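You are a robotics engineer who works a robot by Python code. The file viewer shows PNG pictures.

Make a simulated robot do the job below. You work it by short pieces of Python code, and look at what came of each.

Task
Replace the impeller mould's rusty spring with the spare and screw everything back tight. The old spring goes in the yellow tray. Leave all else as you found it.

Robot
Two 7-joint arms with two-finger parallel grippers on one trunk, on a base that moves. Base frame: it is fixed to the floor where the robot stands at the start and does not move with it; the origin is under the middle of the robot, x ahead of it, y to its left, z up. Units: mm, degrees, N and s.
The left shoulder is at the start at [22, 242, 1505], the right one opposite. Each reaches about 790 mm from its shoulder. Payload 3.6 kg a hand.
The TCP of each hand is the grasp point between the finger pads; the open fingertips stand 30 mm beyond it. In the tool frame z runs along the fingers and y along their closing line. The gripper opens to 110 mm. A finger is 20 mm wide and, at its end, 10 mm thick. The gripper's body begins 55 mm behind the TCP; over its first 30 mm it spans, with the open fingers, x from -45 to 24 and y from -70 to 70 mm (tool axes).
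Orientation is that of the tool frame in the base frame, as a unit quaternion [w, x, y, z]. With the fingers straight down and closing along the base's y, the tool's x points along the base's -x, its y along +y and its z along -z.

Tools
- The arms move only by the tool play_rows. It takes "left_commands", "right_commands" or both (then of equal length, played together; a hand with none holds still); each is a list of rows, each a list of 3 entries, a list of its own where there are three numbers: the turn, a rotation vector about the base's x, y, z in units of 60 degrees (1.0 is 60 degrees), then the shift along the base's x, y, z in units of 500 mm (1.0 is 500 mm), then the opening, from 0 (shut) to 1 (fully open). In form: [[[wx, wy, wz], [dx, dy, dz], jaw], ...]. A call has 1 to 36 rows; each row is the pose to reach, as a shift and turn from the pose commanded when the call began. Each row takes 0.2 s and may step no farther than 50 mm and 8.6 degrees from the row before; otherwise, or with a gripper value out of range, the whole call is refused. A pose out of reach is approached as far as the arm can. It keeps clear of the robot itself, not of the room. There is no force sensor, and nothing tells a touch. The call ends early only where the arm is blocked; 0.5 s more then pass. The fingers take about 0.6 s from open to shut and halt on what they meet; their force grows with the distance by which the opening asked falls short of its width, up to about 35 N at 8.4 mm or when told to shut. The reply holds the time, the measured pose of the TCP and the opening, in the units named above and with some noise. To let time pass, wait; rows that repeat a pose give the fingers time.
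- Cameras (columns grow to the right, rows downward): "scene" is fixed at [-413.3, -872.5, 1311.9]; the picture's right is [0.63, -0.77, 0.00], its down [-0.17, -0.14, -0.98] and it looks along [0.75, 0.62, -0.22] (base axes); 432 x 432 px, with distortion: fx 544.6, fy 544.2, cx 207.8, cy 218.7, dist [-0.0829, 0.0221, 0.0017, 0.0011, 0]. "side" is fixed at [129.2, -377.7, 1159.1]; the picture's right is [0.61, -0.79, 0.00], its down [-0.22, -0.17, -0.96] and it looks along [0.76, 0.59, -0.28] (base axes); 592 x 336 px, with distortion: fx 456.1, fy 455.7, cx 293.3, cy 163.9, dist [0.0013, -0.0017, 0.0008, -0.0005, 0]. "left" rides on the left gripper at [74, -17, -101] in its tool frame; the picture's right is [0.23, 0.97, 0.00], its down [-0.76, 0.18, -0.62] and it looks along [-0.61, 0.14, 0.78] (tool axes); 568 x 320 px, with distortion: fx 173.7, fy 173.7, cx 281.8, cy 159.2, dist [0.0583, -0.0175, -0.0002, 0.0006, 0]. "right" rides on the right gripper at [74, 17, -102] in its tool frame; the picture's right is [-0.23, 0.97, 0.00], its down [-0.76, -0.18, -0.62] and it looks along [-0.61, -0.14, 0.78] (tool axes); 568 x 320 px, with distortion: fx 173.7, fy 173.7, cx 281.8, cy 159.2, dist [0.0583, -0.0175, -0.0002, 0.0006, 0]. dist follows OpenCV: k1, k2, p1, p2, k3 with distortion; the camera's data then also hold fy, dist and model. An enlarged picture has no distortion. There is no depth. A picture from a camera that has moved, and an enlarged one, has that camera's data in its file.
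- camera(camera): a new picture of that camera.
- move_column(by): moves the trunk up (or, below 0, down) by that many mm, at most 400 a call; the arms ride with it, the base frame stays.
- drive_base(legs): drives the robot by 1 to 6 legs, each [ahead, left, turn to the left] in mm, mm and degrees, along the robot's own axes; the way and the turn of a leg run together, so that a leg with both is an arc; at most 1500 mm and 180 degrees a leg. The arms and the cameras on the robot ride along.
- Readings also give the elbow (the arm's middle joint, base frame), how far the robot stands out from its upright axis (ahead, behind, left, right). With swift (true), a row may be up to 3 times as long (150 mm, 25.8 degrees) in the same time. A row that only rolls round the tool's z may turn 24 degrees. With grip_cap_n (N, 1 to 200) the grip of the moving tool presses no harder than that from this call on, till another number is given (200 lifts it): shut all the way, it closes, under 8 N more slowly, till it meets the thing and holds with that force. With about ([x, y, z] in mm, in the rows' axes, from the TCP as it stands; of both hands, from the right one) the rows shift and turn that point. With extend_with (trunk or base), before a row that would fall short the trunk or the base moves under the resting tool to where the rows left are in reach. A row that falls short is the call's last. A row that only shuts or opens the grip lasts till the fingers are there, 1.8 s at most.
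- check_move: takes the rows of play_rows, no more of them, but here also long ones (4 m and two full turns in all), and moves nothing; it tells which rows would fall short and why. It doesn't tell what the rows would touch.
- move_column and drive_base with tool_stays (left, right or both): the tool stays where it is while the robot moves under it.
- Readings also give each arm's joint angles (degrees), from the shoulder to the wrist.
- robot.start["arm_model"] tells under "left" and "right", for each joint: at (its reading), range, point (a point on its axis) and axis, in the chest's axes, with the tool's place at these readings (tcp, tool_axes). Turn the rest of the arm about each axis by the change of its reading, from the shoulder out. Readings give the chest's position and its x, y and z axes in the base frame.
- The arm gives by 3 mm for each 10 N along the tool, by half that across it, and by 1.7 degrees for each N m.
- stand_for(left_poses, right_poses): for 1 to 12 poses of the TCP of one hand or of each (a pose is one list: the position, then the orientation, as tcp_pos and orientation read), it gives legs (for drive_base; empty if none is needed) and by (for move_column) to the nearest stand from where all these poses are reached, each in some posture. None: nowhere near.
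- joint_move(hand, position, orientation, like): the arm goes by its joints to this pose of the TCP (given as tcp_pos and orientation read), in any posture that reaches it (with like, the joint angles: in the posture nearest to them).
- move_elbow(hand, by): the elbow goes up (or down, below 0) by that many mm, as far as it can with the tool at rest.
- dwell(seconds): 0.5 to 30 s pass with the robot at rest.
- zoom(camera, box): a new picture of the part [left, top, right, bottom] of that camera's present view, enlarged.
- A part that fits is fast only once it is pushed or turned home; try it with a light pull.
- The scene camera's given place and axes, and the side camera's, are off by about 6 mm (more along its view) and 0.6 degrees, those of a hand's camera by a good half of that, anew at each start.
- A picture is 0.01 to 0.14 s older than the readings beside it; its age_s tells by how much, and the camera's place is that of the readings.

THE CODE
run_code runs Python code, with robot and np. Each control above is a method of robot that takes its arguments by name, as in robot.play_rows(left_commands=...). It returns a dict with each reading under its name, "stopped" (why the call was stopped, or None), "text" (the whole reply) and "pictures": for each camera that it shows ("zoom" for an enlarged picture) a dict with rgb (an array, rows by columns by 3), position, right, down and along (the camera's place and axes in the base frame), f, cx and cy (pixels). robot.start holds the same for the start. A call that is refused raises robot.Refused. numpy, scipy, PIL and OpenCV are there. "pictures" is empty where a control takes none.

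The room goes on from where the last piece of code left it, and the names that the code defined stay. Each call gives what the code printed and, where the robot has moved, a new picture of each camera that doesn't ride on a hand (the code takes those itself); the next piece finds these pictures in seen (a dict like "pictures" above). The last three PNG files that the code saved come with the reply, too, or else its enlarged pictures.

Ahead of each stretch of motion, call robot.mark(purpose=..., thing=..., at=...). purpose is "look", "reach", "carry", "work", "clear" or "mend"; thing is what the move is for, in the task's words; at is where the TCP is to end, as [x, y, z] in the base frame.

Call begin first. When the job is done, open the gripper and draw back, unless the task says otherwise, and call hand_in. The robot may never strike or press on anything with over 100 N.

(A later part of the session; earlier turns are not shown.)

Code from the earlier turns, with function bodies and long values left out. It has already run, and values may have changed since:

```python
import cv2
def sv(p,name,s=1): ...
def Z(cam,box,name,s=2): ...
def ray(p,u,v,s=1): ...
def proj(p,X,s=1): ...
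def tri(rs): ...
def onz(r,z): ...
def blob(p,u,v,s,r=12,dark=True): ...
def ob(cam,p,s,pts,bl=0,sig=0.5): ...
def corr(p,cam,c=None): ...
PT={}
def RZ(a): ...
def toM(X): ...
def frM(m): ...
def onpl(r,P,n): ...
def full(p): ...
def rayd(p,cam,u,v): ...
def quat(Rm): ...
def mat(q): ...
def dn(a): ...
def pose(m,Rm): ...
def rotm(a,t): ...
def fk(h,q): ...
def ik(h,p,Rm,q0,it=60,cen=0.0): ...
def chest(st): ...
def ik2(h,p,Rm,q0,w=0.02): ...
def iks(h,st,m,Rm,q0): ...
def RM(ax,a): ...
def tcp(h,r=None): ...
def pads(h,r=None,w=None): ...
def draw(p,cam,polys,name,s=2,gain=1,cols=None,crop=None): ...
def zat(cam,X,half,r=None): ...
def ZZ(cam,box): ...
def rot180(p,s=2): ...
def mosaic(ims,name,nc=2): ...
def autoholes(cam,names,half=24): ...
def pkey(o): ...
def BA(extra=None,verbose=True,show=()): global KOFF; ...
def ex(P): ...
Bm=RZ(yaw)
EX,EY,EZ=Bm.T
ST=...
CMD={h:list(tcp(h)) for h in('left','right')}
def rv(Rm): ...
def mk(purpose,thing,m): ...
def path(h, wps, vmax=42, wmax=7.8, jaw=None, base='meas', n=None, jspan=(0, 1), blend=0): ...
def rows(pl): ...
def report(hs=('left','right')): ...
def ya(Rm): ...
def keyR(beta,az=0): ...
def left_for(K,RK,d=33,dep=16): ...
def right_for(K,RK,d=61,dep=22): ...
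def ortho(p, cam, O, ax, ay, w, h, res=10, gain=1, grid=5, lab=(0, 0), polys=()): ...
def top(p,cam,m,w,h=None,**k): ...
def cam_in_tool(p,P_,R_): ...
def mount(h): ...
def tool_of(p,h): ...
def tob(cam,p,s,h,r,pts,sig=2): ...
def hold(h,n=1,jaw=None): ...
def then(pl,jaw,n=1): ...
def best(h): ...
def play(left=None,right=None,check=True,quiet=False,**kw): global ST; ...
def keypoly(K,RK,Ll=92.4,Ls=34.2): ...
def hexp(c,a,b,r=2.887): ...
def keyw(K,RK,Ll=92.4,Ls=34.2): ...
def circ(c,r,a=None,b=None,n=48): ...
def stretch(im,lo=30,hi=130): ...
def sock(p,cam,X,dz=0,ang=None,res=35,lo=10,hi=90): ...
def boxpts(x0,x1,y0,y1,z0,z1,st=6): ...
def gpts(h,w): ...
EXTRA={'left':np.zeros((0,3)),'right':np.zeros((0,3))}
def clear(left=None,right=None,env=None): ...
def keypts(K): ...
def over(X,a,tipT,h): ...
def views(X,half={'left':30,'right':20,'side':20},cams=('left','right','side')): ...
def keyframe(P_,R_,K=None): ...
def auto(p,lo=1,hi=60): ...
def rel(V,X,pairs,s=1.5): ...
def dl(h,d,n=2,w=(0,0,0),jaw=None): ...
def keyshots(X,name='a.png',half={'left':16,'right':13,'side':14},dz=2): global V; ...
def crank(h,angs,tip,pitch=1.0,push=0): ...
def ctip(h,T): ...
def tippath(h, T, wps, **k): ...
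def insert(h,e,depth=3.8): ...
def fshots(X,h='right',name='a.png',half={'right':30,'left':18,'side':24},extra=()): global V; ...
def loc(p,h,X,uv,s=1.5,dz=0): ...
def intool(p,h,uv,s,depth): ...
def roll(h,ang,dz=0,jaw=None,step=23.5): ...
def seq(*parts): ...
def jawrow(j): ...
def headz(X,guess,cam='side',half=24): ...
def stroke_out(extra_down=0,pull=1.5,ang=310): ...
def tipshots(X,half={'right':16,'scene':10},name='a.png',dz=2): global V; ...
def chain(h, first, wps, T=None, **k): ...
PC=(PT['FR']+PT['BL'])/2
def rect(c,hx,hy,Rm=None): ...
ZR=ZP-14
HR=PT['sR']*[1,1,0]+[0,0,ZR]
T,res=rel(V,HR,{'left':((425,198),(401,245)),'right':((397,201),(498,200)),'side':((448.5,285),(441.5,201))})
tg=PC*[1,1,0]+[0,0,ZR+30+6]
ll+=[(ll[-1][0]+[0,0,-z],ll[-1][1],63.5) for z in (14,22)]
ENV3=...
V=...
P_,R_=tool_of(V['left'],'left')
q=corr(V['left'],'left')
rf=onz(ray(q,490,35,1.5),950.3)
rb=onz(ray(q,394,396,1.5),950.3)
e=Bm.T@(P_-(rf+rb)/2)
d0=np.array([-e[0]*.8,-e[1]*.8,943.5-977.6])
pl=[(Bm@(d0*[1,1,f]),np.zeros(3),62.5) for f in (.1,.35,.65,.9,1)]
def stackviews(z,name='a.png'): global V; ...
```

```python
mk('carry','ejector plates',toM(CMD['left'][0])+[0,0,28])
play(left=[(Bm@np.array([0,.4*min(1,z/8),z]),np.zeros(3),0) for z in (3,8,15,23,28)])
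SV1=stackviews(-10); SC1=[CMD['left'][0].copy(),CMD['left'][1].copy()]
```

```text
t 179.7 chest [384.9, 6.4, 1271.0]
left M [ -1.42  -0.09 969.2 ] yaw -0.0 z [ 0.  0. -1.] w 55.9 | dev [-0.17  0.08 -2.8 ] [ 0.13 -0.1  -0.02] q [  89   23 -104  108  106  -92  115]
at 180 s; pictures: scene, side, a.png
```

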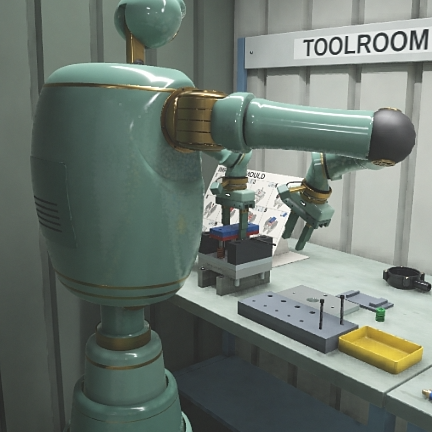

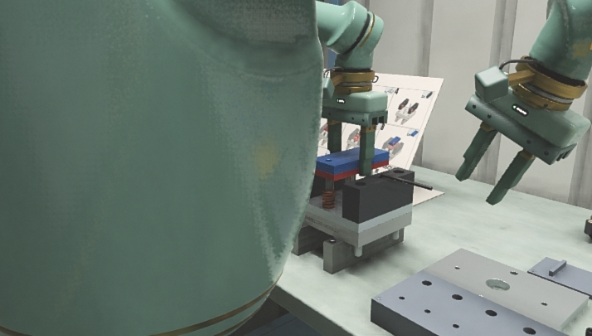

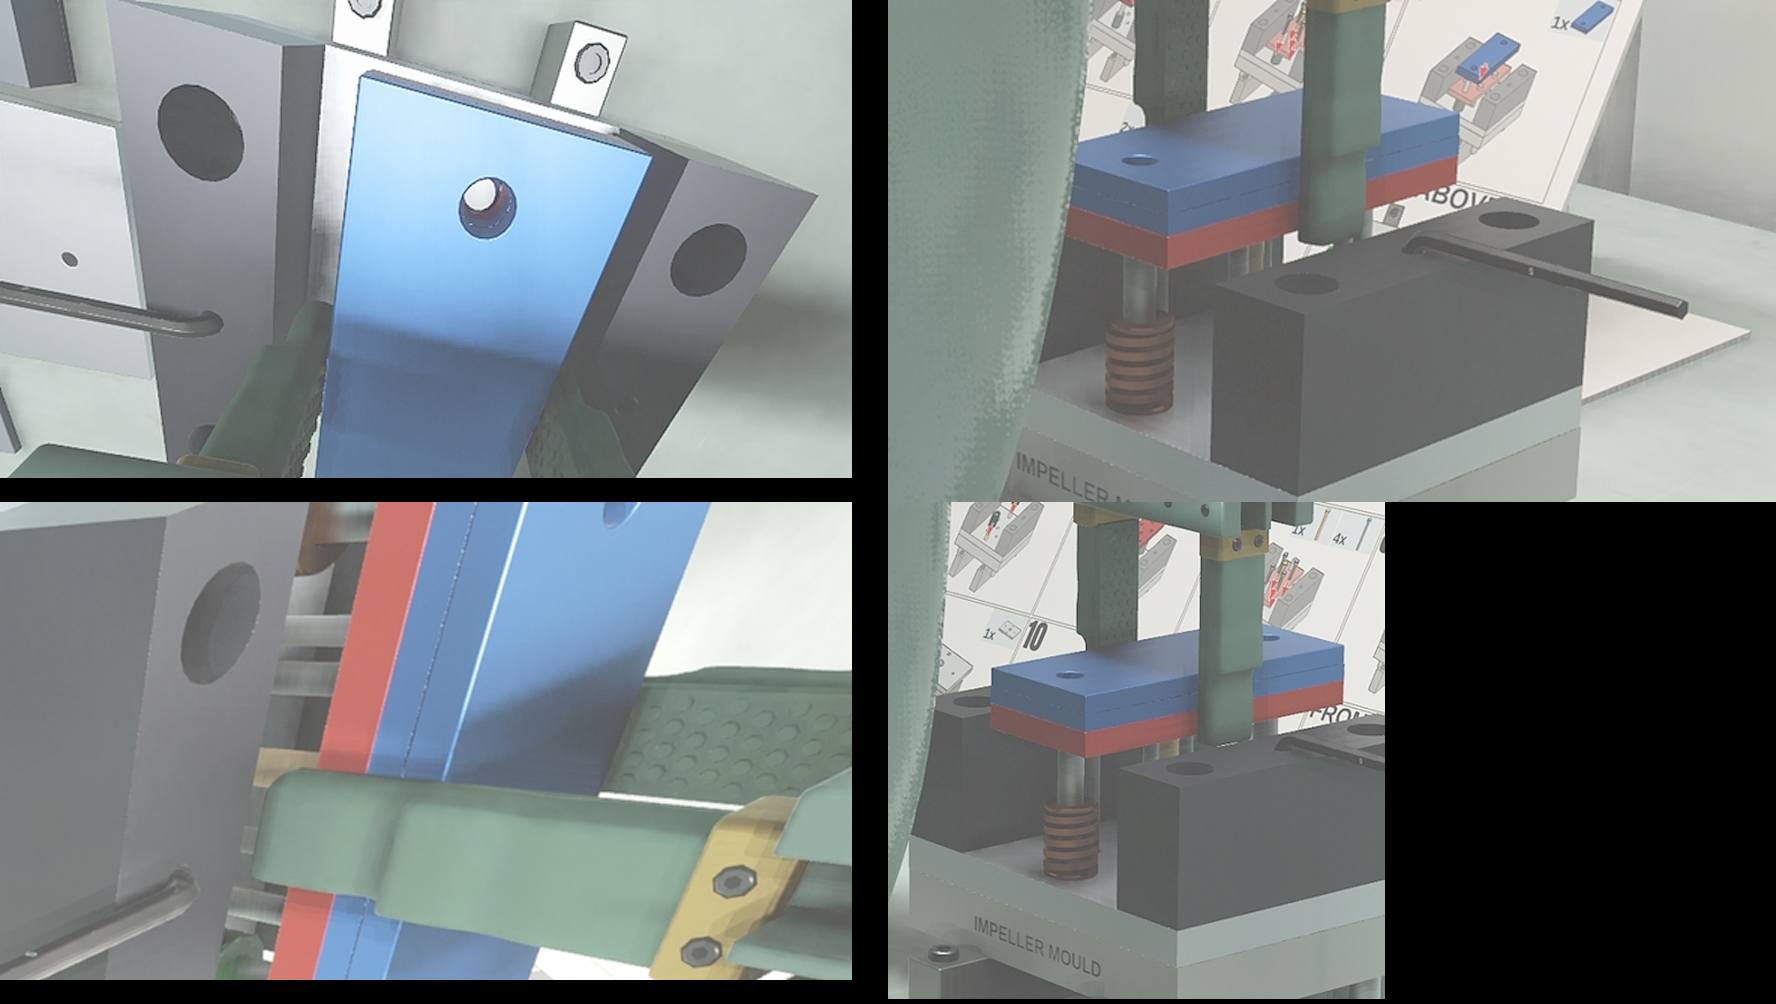

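```python
mk('carry','ejector plates',toM(CMD['left'][0])+[0,0,24])
play(left=[(np.array([0,0,z]),np.zeros(3),0) for z in (4,11,19,24)])
SV2=stackviews(0); SC2=[CMD['left'][0].copy(),CMD['left'][1].copy()]
z=zat('side',frM([-35,0,905]),22); z2=zat('scene',frM([-35,0,905]),14)
mosaic([draw(z,'side',[],None,1.5,2),draw(z2,'scene',[],None,1.15,2)],'b.png')
```

```text
t 181.0 chest [384.7, 6.6, 1271.0]
left M [ -1.86   0.02 995.6 ] yaw -0.0 z [-0.  0. -1.] w 55.9 | dev [-0.61  0.2  -0.4 ] [ 0.11  0.01 -0.02] q [  92   24 -103  110  111  -93  116]
at 181 s; pictures: scene, side, a.png, b.png
```

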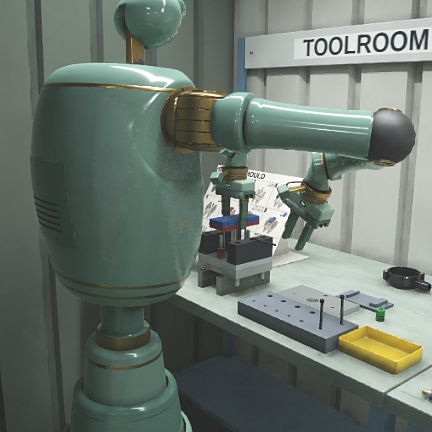

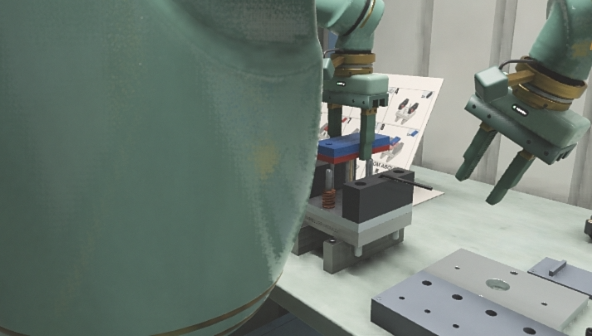

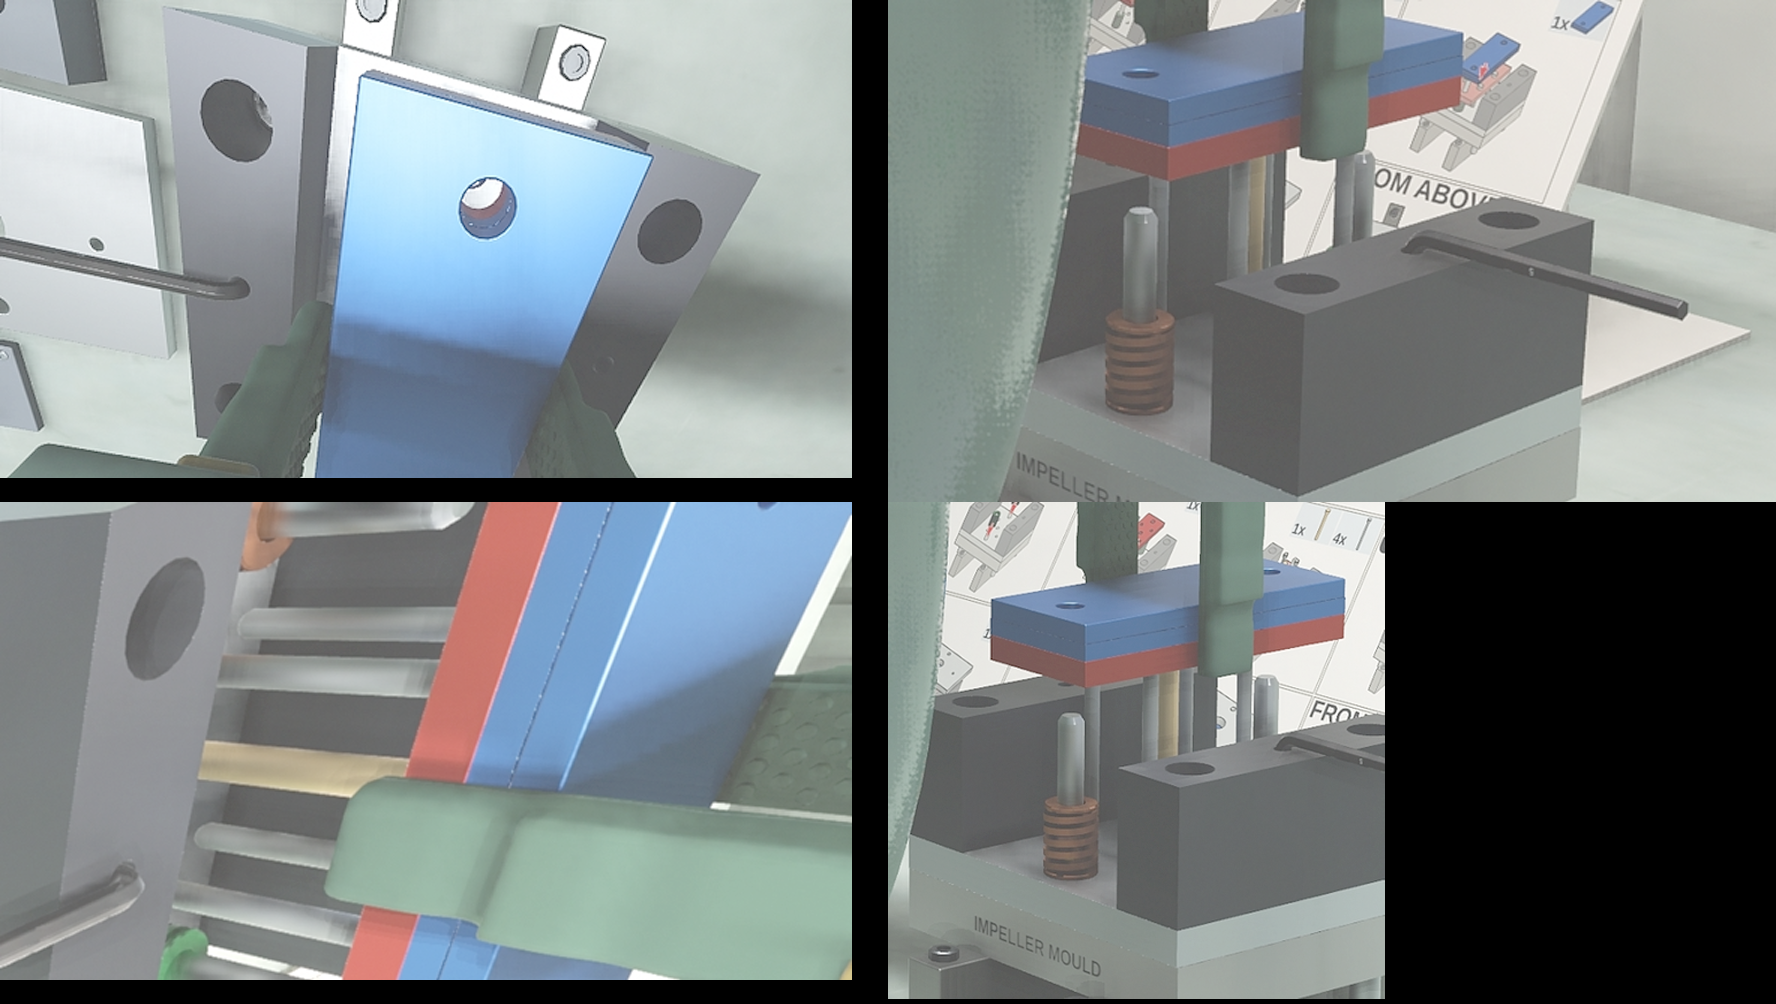

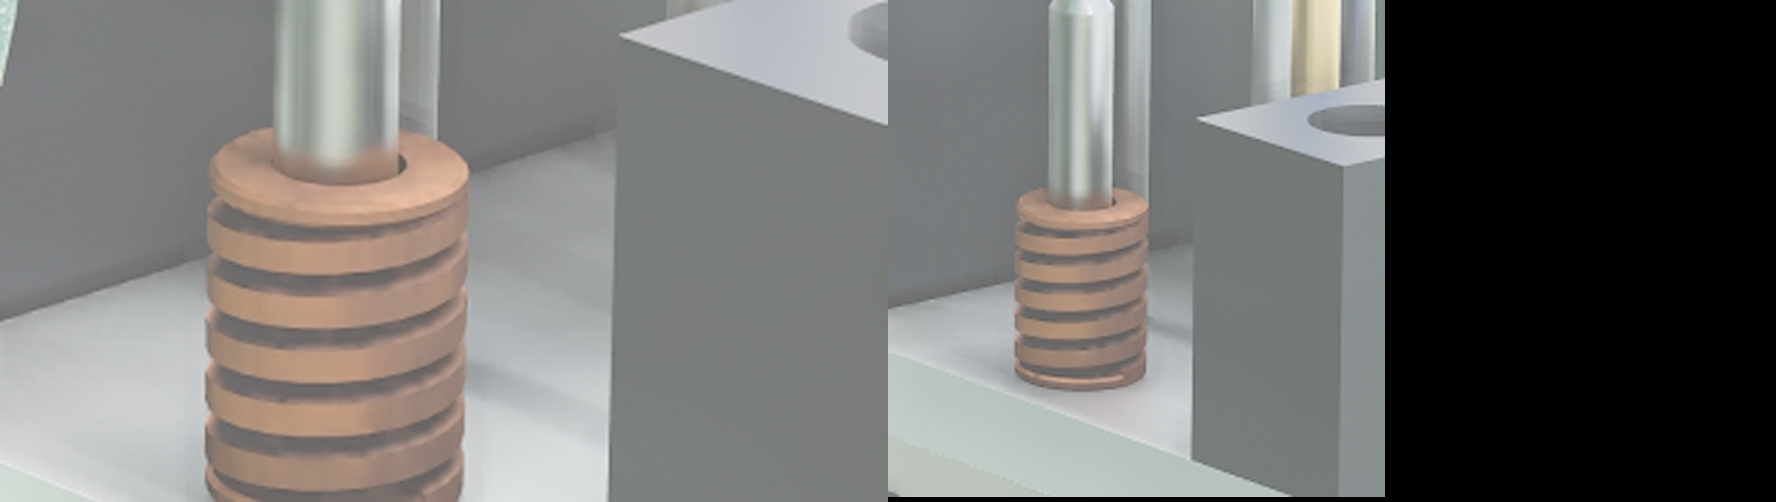

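```python
def box_at(cam,X,half):
    p=robot.camera(camera=cam)['pictures'][cam]; q=corr(p,cam); K,dist=full(p)
    Xc=np.stack([q['right'],q['down'],q['along']])@(np.array(X)-q['position'])
    uv=cv2.projectPoints(Xc[None],np.zeros(3),np.zeros(3),K,dist)[0][0,0]
    H,W=p['rgb'].shape[:2]; hw=half; hh=half*H/W
    u=np.clip(uv[0],hw,W-hw); v=np.clip(uv[1],hh,H-hh)
    return [int(u-hw),int(v-hh),int(u+hw),int(v+hh)]
RB={'r1':('right',box_at('right',frM([-22,14,895]),20)),'r2':('right',box_at('right',frM([22,14,895]),20)),'l1':('left',[130,0,430,170]),'l2':('left',[170,10,250,70]),'l3':('left',[330,50,410,110]),'s1':('side',[318,135,378,190]),'s2':('side',[345,130,405,185])}
REF2={k:ZZ(*v) for k,v in RB.items()}
mosaic([draw(REF2[k],RB[k][0],[],None,1.5,1.7) for k in ('r1','r2','s1','s2','l2','l3')],'a.png')
```

```text
at 181 s; pictures: a.png
```

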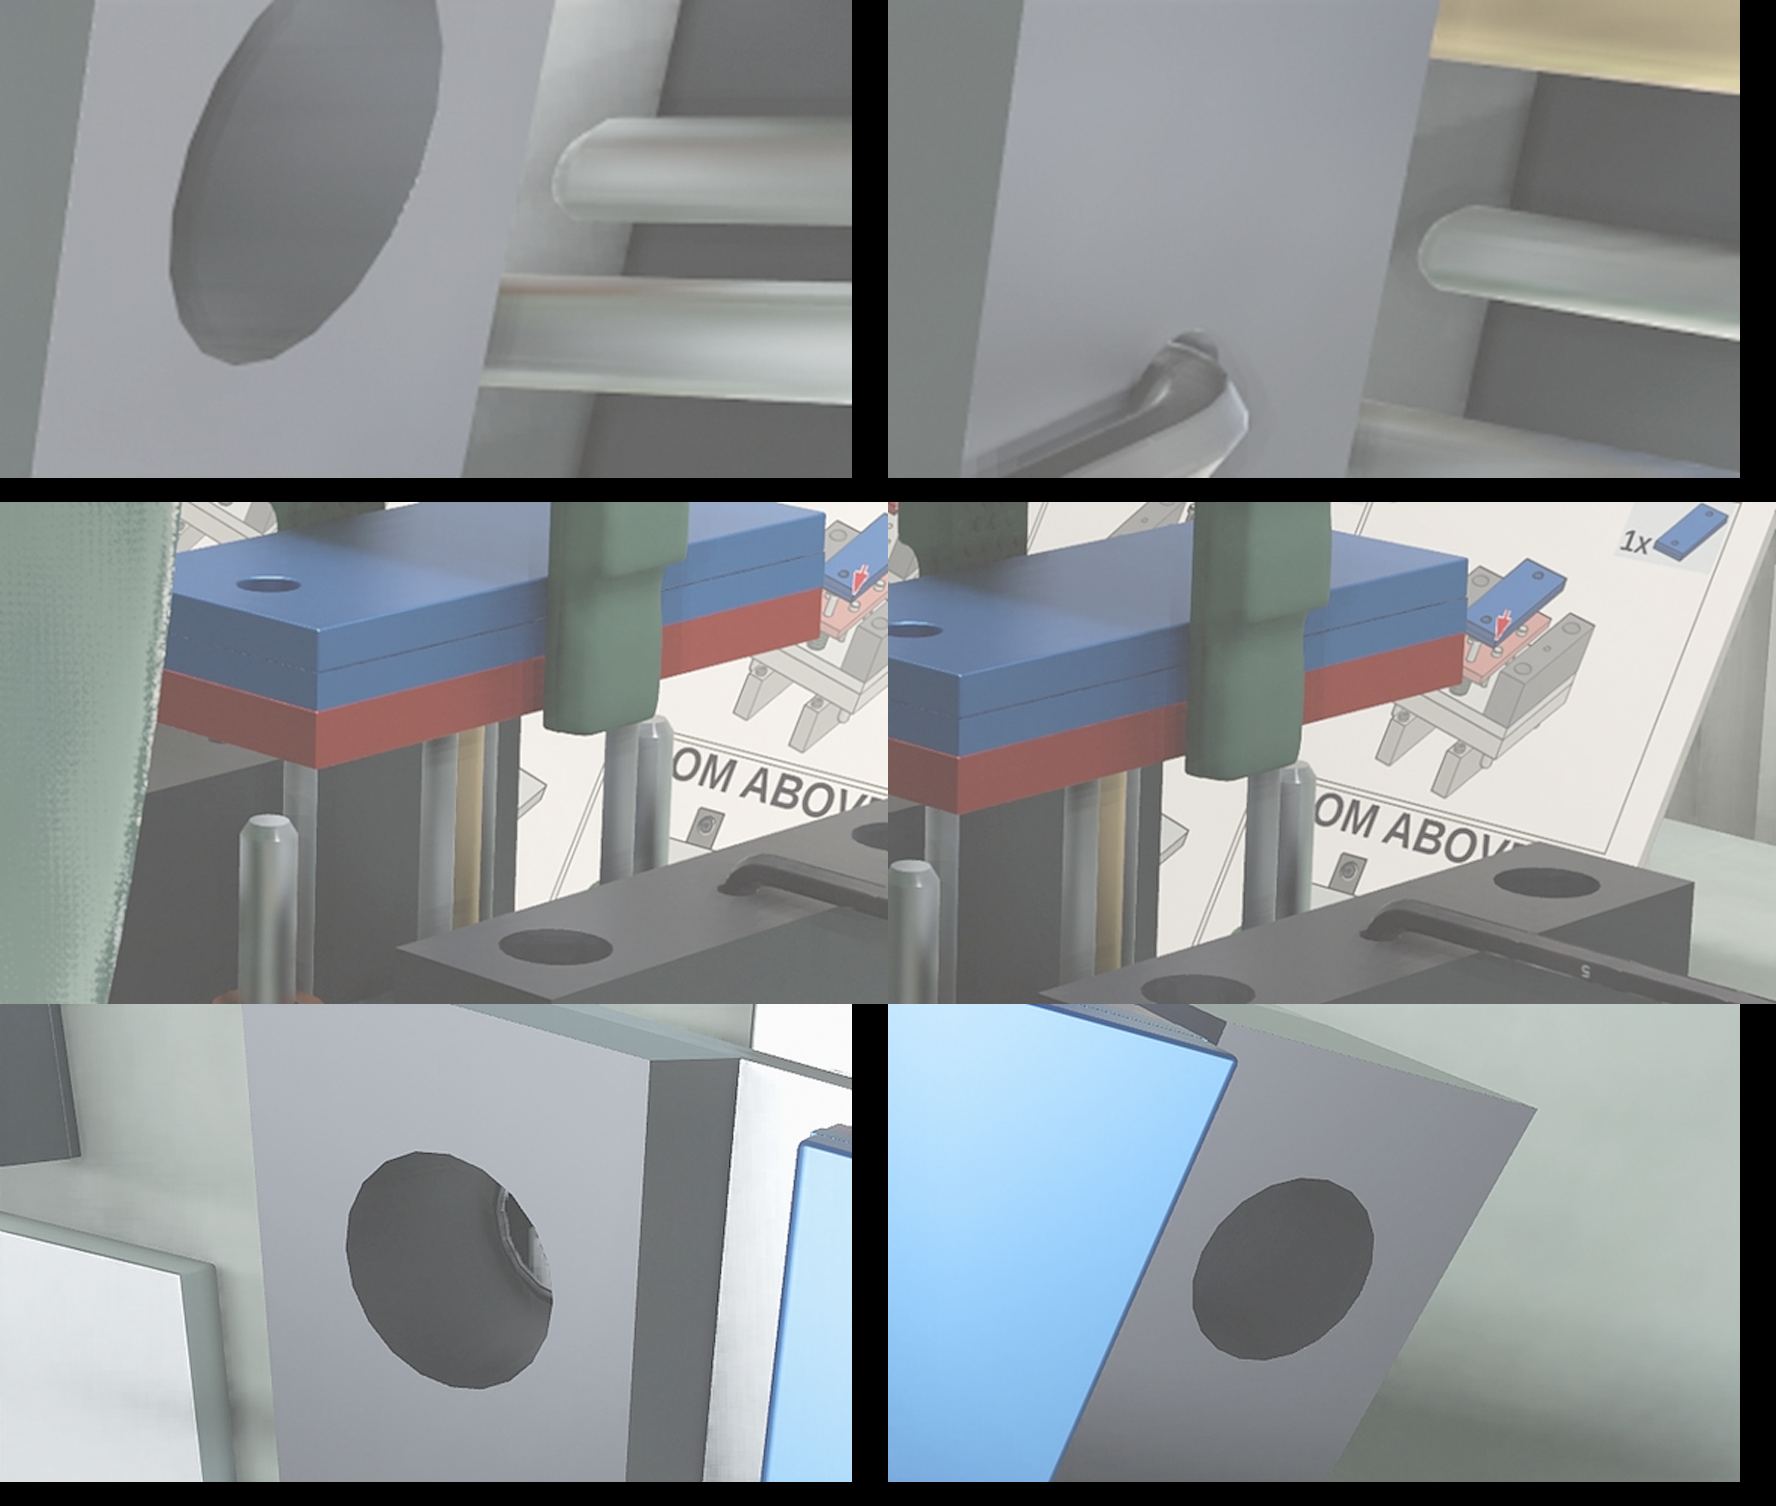

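```python
EXTRA['left']=np.r_[boxpts(-66,66,-28,28,3,28,8),boxpts(-28,28,-19,19,28,97,8)]
def ease(d,n,w=np.zeros(3),jaw=0):
    f=(1-np.cos(np.pi*np.arange(1,n+1)/n))/2; return [(np.array(d)*x,np.array(w)*x,jaw) for x in f]
up=ease([0,0,60],5); side_=ease(EY*165,9)
ll=[(up[min(i,4)][0]+(side_[i-4][0] if i>=4 else 0),np.zeros(3),0) for i in range(13)]
ROD=frM([-49.3,-.3,950.3])
tg=ROD*[1,1,0]+Bm@[0,-.5,927]
rr=hold('right',8)+path('right',[(frM([-48,-90,1008]),RM('x',8)@dn(0)),(tg+[0,0,72],dn(0))],base='cmd',blend=1)
rr+=[(rr[-1][0]+[0,0,-z],rr[-1][1],36) for z in (20,45,64,72)]
ENV4=[(-66,66,-80,-46,800,942),(-66,66,46,80,800,942),(-66,66,-80,80,800,888),(-55,-44,-5,5,800,951),(44,56,-5,5,800,951),(-3,4,-157,-60,935,951)]
clear(ll,rr,ENV4)
print(robot.check_move(left_commands=rows(ll+[ll[-1]]*(len(rr)-len(ll))),right_commands=rows(rr))['text'],len(rr))
```

```text
hands [146, 146, 147, 149, 155, 169, 190, 217, 220, 201, 178, 147, 106, 59, 38, 45, 60, 60, 60]
room [15, 15, 15, 15, 17, 17, 17, 17, 17, 30, 33, 38, 31, 20, 22, 12, 12, 12, 9]
every row is in reach 19
at 181 s; pictures: scene, side
```

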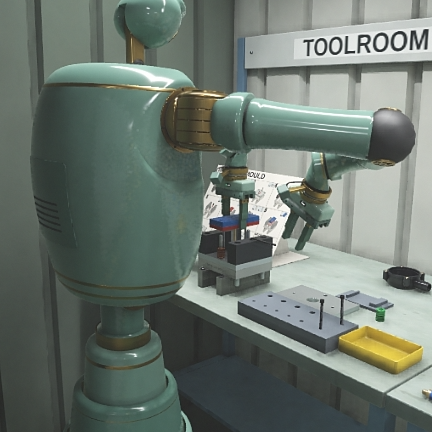

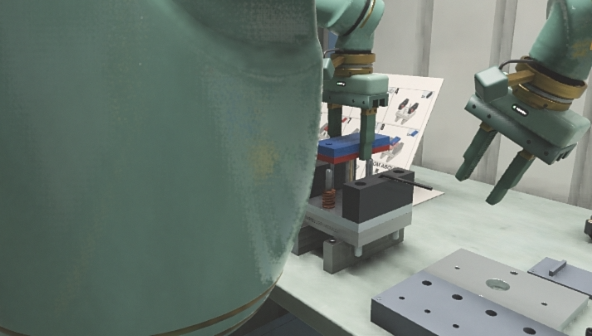

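```python
mk('carry','ejector plates',toM(CMD['left'][0])+[0,165,60])
ok=play(left=ll)
HOLES=zat('right',frM([0,10,890]),55)
if ok:
    mk('reach','rusty spring',toM(tg))
    play(right=rr[8:])
V={'right':zat('right',ROD+[0,0,-30],70),'side':zat('side',ROD+[0,0,-25],45)}
P_,R_=tool_of(V['right'],'right'); r_={'right_tcp_pos':P_,'right_orientation':quat(R_),'right_width':ST['right_width']}
mosaic([draw(V[c],c,pads('right',r_)+[ROD[None],circ(ROD-[0,0,35],10)],None,1.5,1.6) for c in V]+[draw(HOLES,'right',[],None,1.5,1.6),draw(ZZ('left',[100,0,468,207]),'left',[],None,1.5,1.5)],'a.png'); print(Bm.T@(P_-ROD))
```

```text
t 184.0 chest [386.0, 7.2, 1269.8]
left M [  -2.49  165.39 1055.  ] yaw -0.1 z [-0.  0. -1.] w 55.9 | dev [-1.24  0.56 -1.  ] [ 0.11  0.01 -0.13] q [ 100   55 -100  123  120 -100   99]
t 186.7 chest [385.7, 5.9, 1272.2]
right M [-50.27  -0.49 926.1 ] yaw -0.0 z [-0.  0. -1.] w 35.9 | dev [-0.97  0.31 -0.9 ] [ 0.1   0.13 -0.02] q [  88   -1 -112   96 -123   82 -103]
[ -0.95  -0.76 -23.49]
at 187 s; pictures: scene, side, a.png
```

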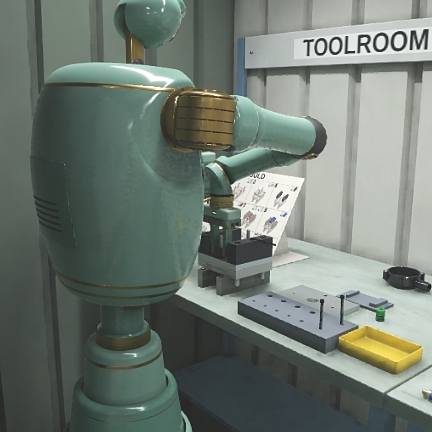

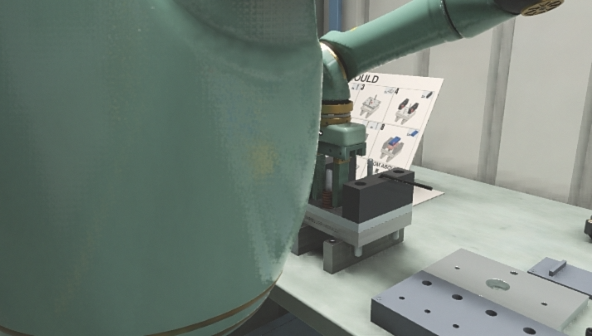

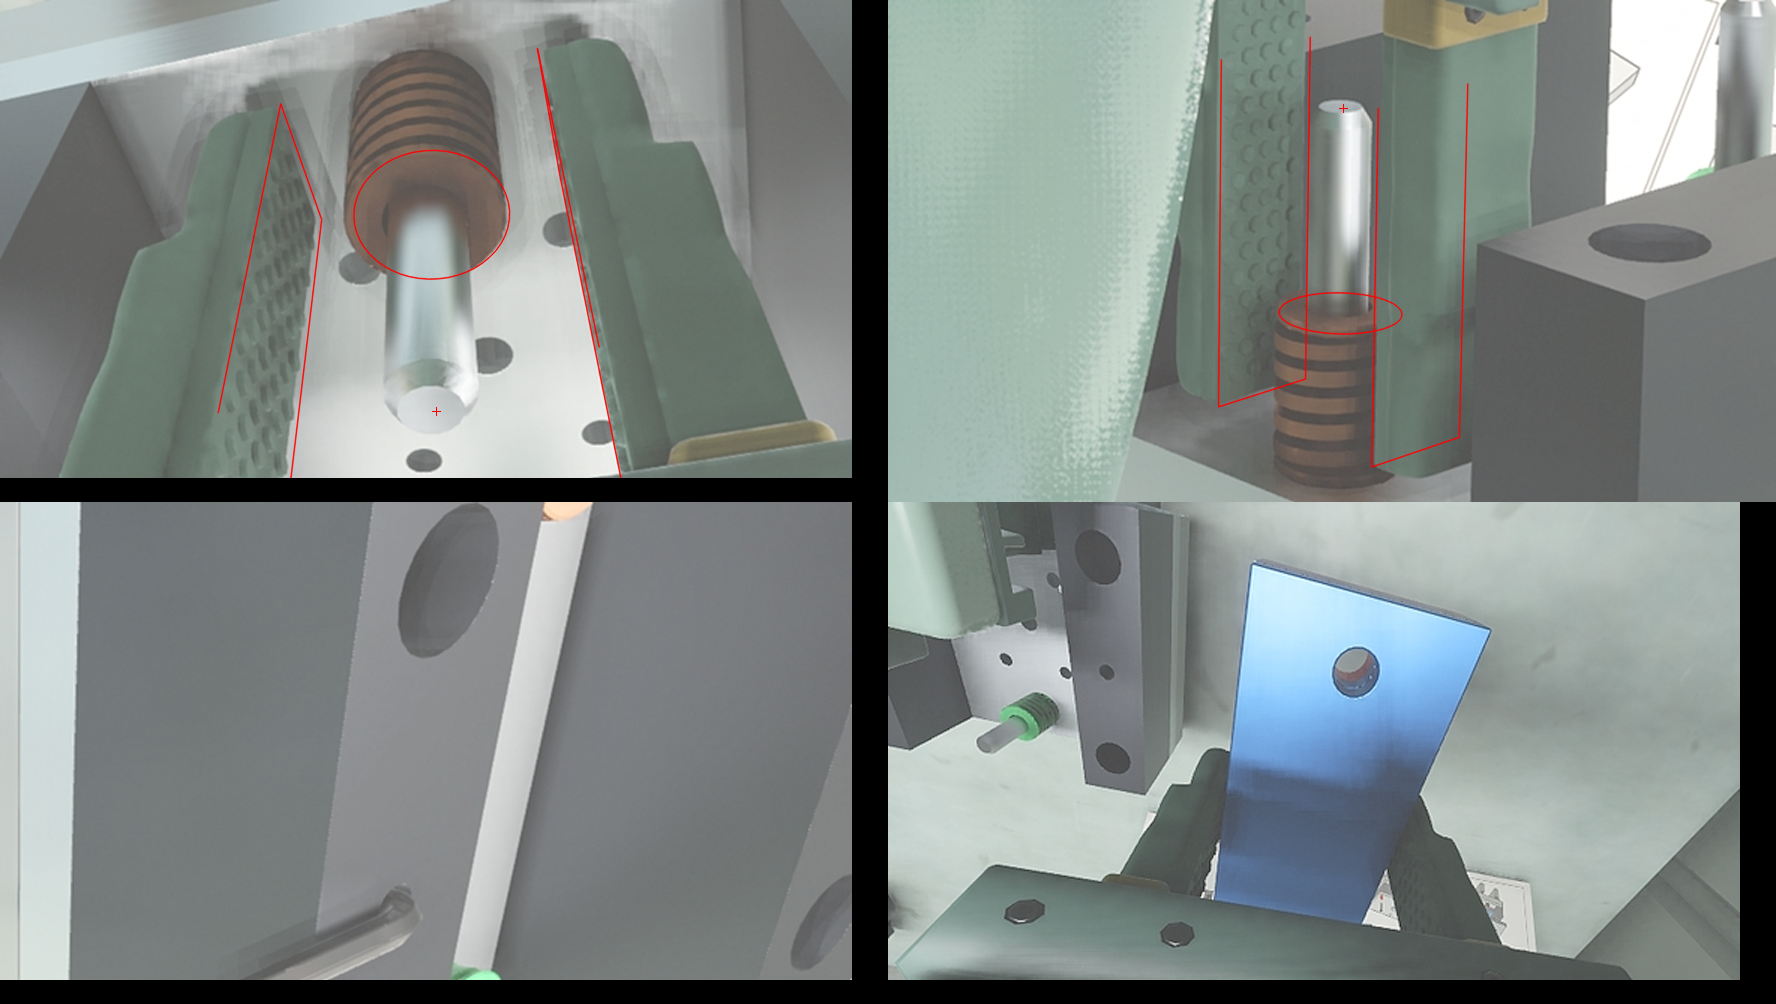

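```python
print('rod in tool',intool(V['right'],'right',(432,409),1.5,-23.6))
HOLEPIC=V['right']
q=corr(HOLEPIC,'right'); dlt=ROD-onz(ray(q,432,409,1.5),950.3)
for uv in [(358,267),(563,230),(490,355),(424,460),(599,433)]: print(toM(onz(ray(q,*uv,1.5),888)+dlt))
mk('reach','rusty spring',toM(CMD['right'][0]))
play(right=[(Bm@np.array([.6,.2,0]),np.zeros(3),26),(Bm@np.array([.6,.2,0]),np.zeros(3),0)])
SPRGRIP=[CMD['right'][0].copy(),CMD['right'][1].copy()]
EXTRA['right']=boxpts(-10,10,-10,10,11,39,5)
first=[(np.array([0,0,z]),np.zeros(3),0) for z in (6,20,42,62,74)]
TRAY=frM([-55,-510,803.5])
pl=chain('right',first,[(frM([-52,-120,1004]),dn(-8)),(frM([-55,-490,985]),dn(-30)),(TRAY+[0,0,38.5+22],dn(-30))],blend=1)
pl+=[(pl[-1][0]+[0,0,-z],pl[-1][1],0) for z in (12,18)]
ENV5=ENV4+[(-137,-26,-420,-166,800,834.5),(-58,-42,-418,-402,800,901),(-113,-97,-403,-387,800,901),(-104,-100,-578,-441,800,831),(-11,-7,-578,-441,800,831),(-104,-7,-445,-441,800,831),(-104,-7,-578,-574,800,831)]
clear(None,pl,ENV5[:3]+ENV5[5:])
if 15<ST['right_width']<22:
    mk('carry','rusty spring',toM(TRAY)+[0,0,39])
    play(right=pl)
V={'right':zat('right',TRAY,110),'scene':zat('scene',TRAY+[0,0,20],45)}
mosaic([draw(V[c],c,[circ(TRAY,10)],None,1.5,1.2) for c in V],'a.png')
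```

```text
rod in tool [ -0.44   0.46 -23.6 ]
[-23.56 -17.73 888.  ]
[-23.16  16.42 888.  ]
[  0.76  -0.09 888.  ]
[ 24.65 -17.59 888.  ]
[ 25.    16.28 888.  ]
t 187.6 chest [385.7, 5.8, 1272.2]
right M [-49.4    0.71 926.3 ] yaw -0.0 z [-0. -0. -1.] w 19.7 | dev [-0.7   1.31 -0.7 ] [-0.02  0.23 -0.02] q [  88   -1 -112   96 -122   82 -104]
hands [59, 59, 51, 40, 37, 61, 102, 143, 183, 223, 262, 302, 343, 383, 424, 463, 496, 517, 529, 541, 547, 550, 551]
room [6, 20, 33, 36, 41, 24, 22, 26, 40, 45, 68, 68, 68, 66, 50, 48, 55, 63, 61, 33, 29, 25, 25]
t 192.7 chest [385.8, 6.4, 1267.5]
right M [ -54.93 -508.79  846.5 ] yaw -29.9 z [ 0.  0. -1.] w 19.7 | dev [0.07 1.21 0.5 ] [ 0.11 -0.02  0.07] q [  84   77 -123  103 -120   57 -133]
at 193 s; pictures: scene, side, a.png
```

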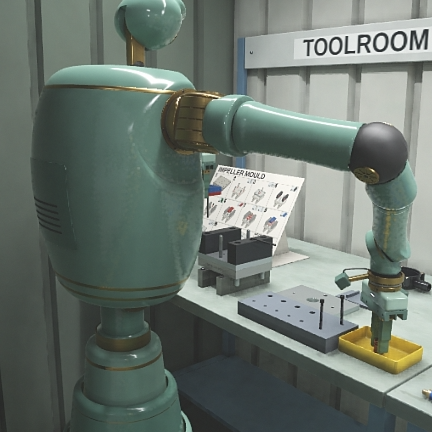

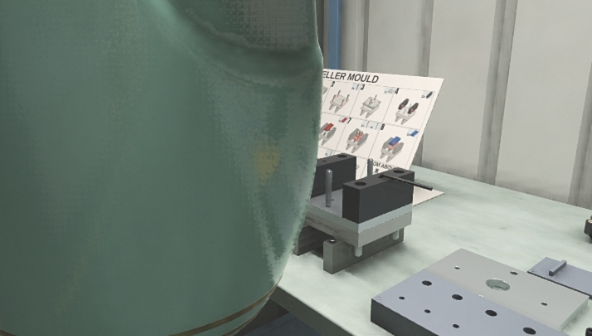

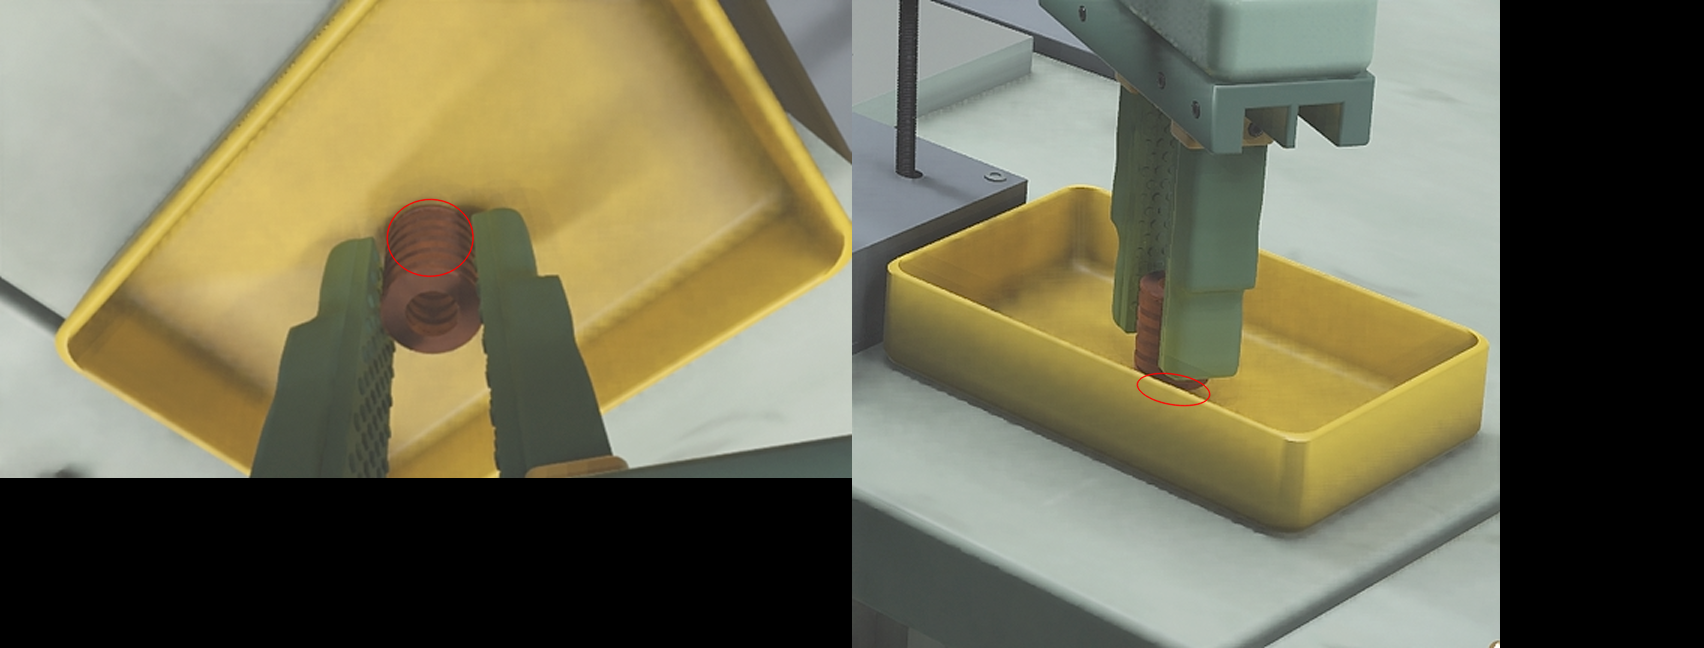

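```python
mk('carry','rusty spring',toM(CMD['right'][0])-[0,0,4.5])
play(right=then(dl('right',[0,0,-4.5],2),36),quiet=True); EXTRA['right']=np.zeros((0,3))
SP=PT['spare'].copy(); tg=SP*[1,1,0]+Bm@[0,-.6,840]
first=[(np.array([0,0,z]),np.zeros(3),36) for z in (10,30)]
pl=chain('right',first,[(CMD['right'][0]+[0,0,48]+Bm@[15,10,0],dn(-30)),(tg+[0,0,45],dn(-30))],blend=.8)
pl+=[(pl[-1][0]+[0,0,-z],pl[-1][1],36) for z in (20,37,45)]
clear(None,pl,ENV5+[(135,203,-372,-245,800,817),(-13,121,-337,-144,800,815.5),(-65,-45,-519,-499,800,832),(93,113,-414,-394,800,829)])
mk('reach','spare spring',toM(tg))
play(right=pl)
V={'right':zat('right',SP,50),'scene':zat('scene',SP+Bm@[-70,-45,0],50)}
mosaic([draw(V[c],c,[circ(SP,10)],None,1.5,1.3) for c in V],'a.png'); print(Bm.T@(tool_of(V['right'],'right')[0]-SP))
```

```text
hands [550, 546, 532, 507, 484, 462, 441, 432, 436, 441, 444]
room [4, 10, 22, 28, 27, 31, 26, 26, 7, 4, 4]
t 196.1 chest [386.0, 6.2, 1267.5]
right M [ 102.91 -402.67  838.9 ] yaw -29.8 z [-0.  0. -1.] w 36.0 | dev [-0.09  2.39 -1.1 ] [0.13 0.1  0.22] q [  80   46 -112   75 -110   65 -136]
[ 0.26 -0.53 11.7 ]
at 196 s; pictures: scene, side, a.png
```

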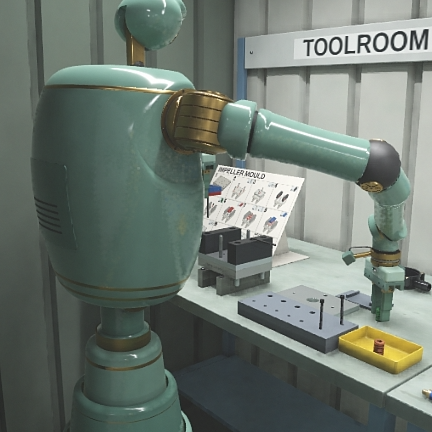

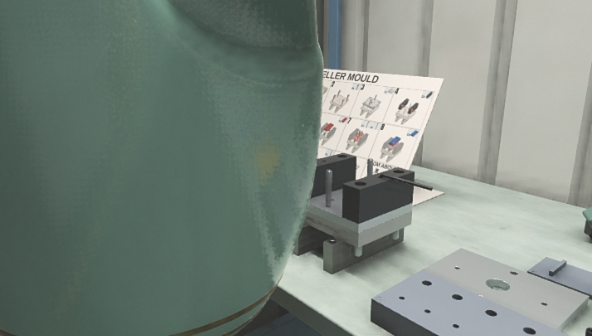

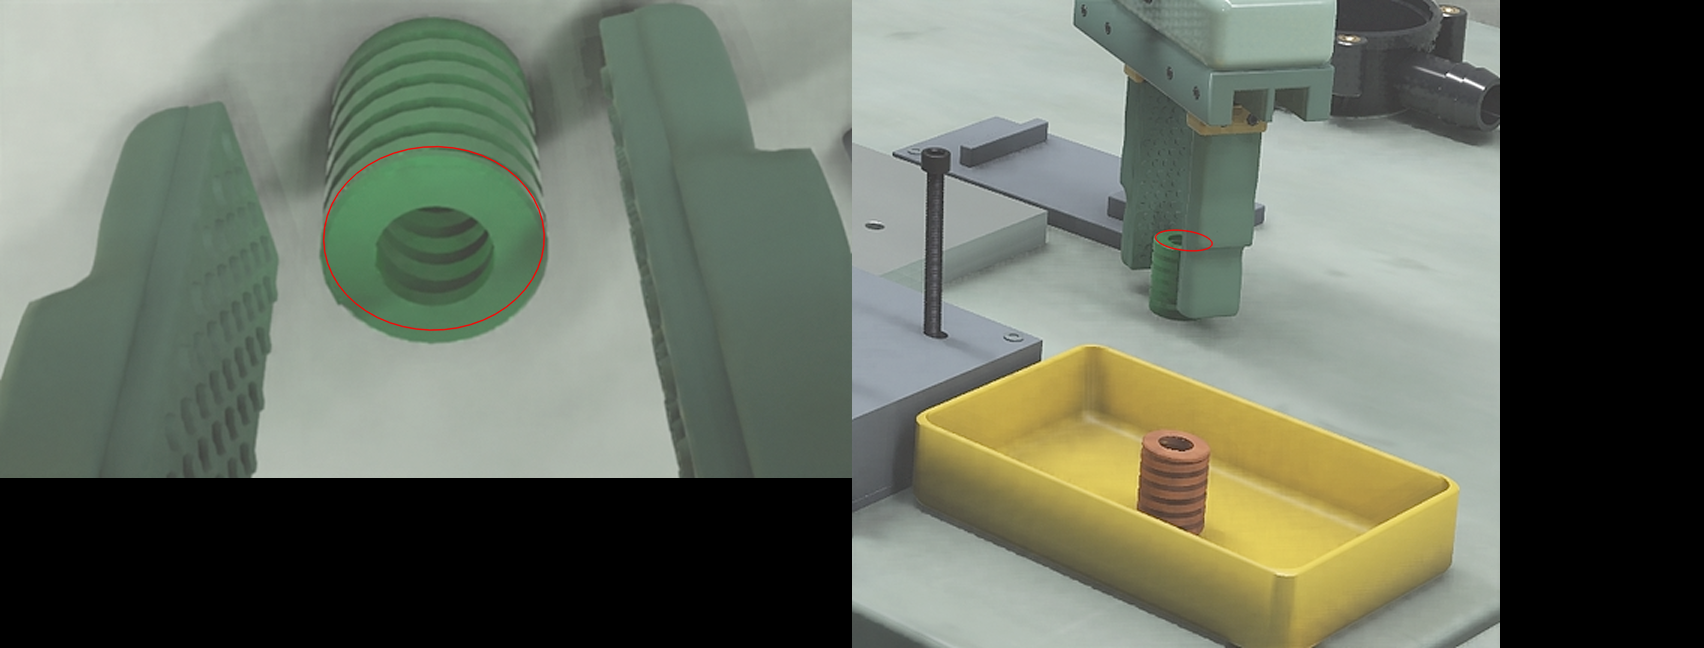

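```python
c=intool(V['right'],'right',(435,256),1.5,11.3); print(c)
d0=CMD['right'][1]@np.array([c[0],c[1],0])*.8
mk('reach','spare spring',toM(CMD['right'][0]))
play(right=[(d0,np.zeros(3),27),(d0,np.zeros(3),0)])
z=zat('right',SP,50); EXTRA['right']=boxpts(-10,10,-10,10,11,39,5)
tg=SPRGRIP[0]+[0,0,66]
first=[(np.array([0,0,z_]),np.zeros(3),0) for z_ in (12,38)]
pl=chain('right',first,[(frM([80,-340,950]),dn(-25)),(frM([-40,-130,1012]),dn(-8)),(tg+[0,0,18],dn(0))],blend=1)
pl+=[(pl[-1][0]+[0,0,-z_],pl[-1][1],0) for z_ in (11,18)]
clear(None,pl,ENV5)
if 15<ST['right_width']<22:
    mk('carry','spare spring',toM(tg))
    play(right=pl)
V={'right':zat('right',ROD+[0,0,10],40),'side':zat('side',ROD+[0,0,5],20),'scene':zat('scene',ROD+[0,0,5],12),'left':zat('left',ROD+[0,0,5],25)}
mosaic([draw(V[c],c,[ROD[None]],None,1.5 if c!='scene' else 1.15,1.5) for c in V],'a.png'); print(Bm.T@(tool_of(V['right'],'right')[0]-ROD))
```

```text
[-0.77  0.18 11.3 ]
t 197.1 chest [385.9, 6.3, 1267.5]
right M [ 103.65 -404.25  838.5 ] yaw -29.9 z [-0.  0. -1.] w 18.7 | dev [ 0.04  0.99 -1.5 ] [0.15 0.21 0.07] q [  80   46 -112   74 -110   65 -136]
hands [440, 433, 417, 389, 360, 332, 302, 271, 237, 204, 171, 136, 96, 56, 37, 38, 39]
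room [68, 68, 68, 68, 68, 68, 68, 67, 34, 12, 26, 31, 30, 21, 21, 10, 3]
t 200.8 chest [386.2, 5.1, 1269.4]
right M [-50.54   0.78 992.4 ] yaw -0.1 z [ 0.  0. -1.] w 18.7 | dev [-1.84  1.38 -0.6 ] [ 0.   -0.   -0.13] q [  96    0 -106  101 -118   88 -105]
[ 0.68  0.64 42.67]
at 201 s; pictures: scene, side, a.png
```

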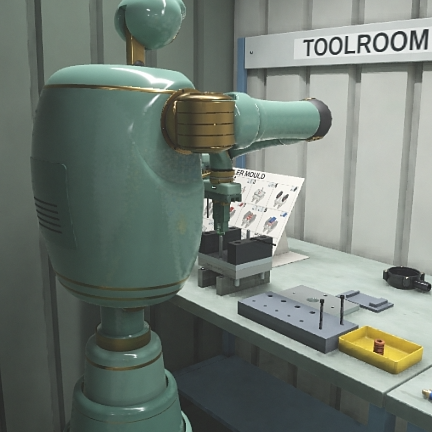

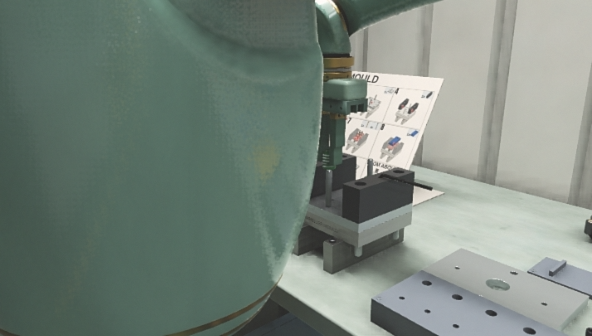

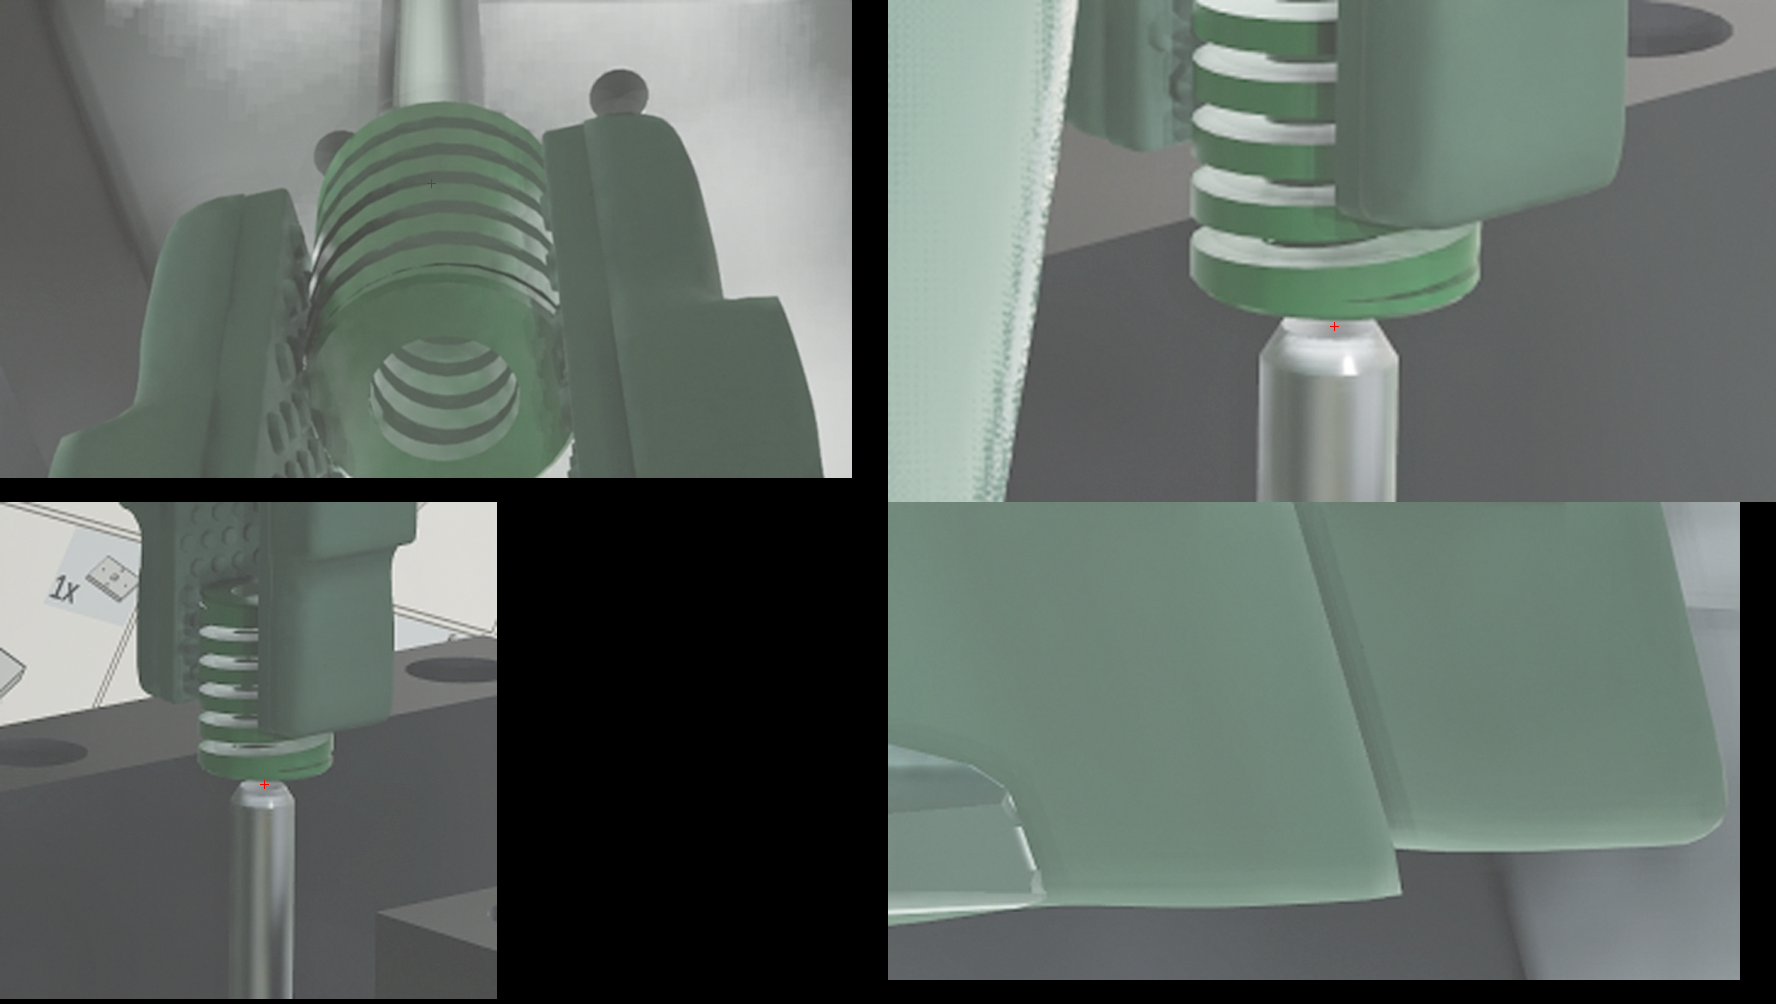

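```python
d0=Bm@np.array([-.3,.2,0])
mk('carry','spare spring',toM(CMD['right'][0])-[0,0,66])
play(right=[(d0+[0,0,-z],np.zeros(3),0) for z in (2,6,12,24,40,54,62,65.8)])
V={'right':zat('right',ROD+[0,0,-30],70),'side':zat('side',ROD+[0,0,-35],40)}
mosaic([draw(V[c],c,[ROD[None],circ(ROD-[0,0,62.3],10)],None,1.5,1.6) for c in V],'a.png')
```

```text
t 202.7 chest [384.8, 5.7, 1271.0]
right M [-49.7   -0.78 927.8 ] yaw -0.1 z [-0. -0. -1.] w 18.6 | dev [-0.7  -0.38  0.6 ] [-0.02  0.23 -0.13] q [  88   -1 -111   96 -123   83 -104]
at 203 s; pictures: scene, side, a.png
```

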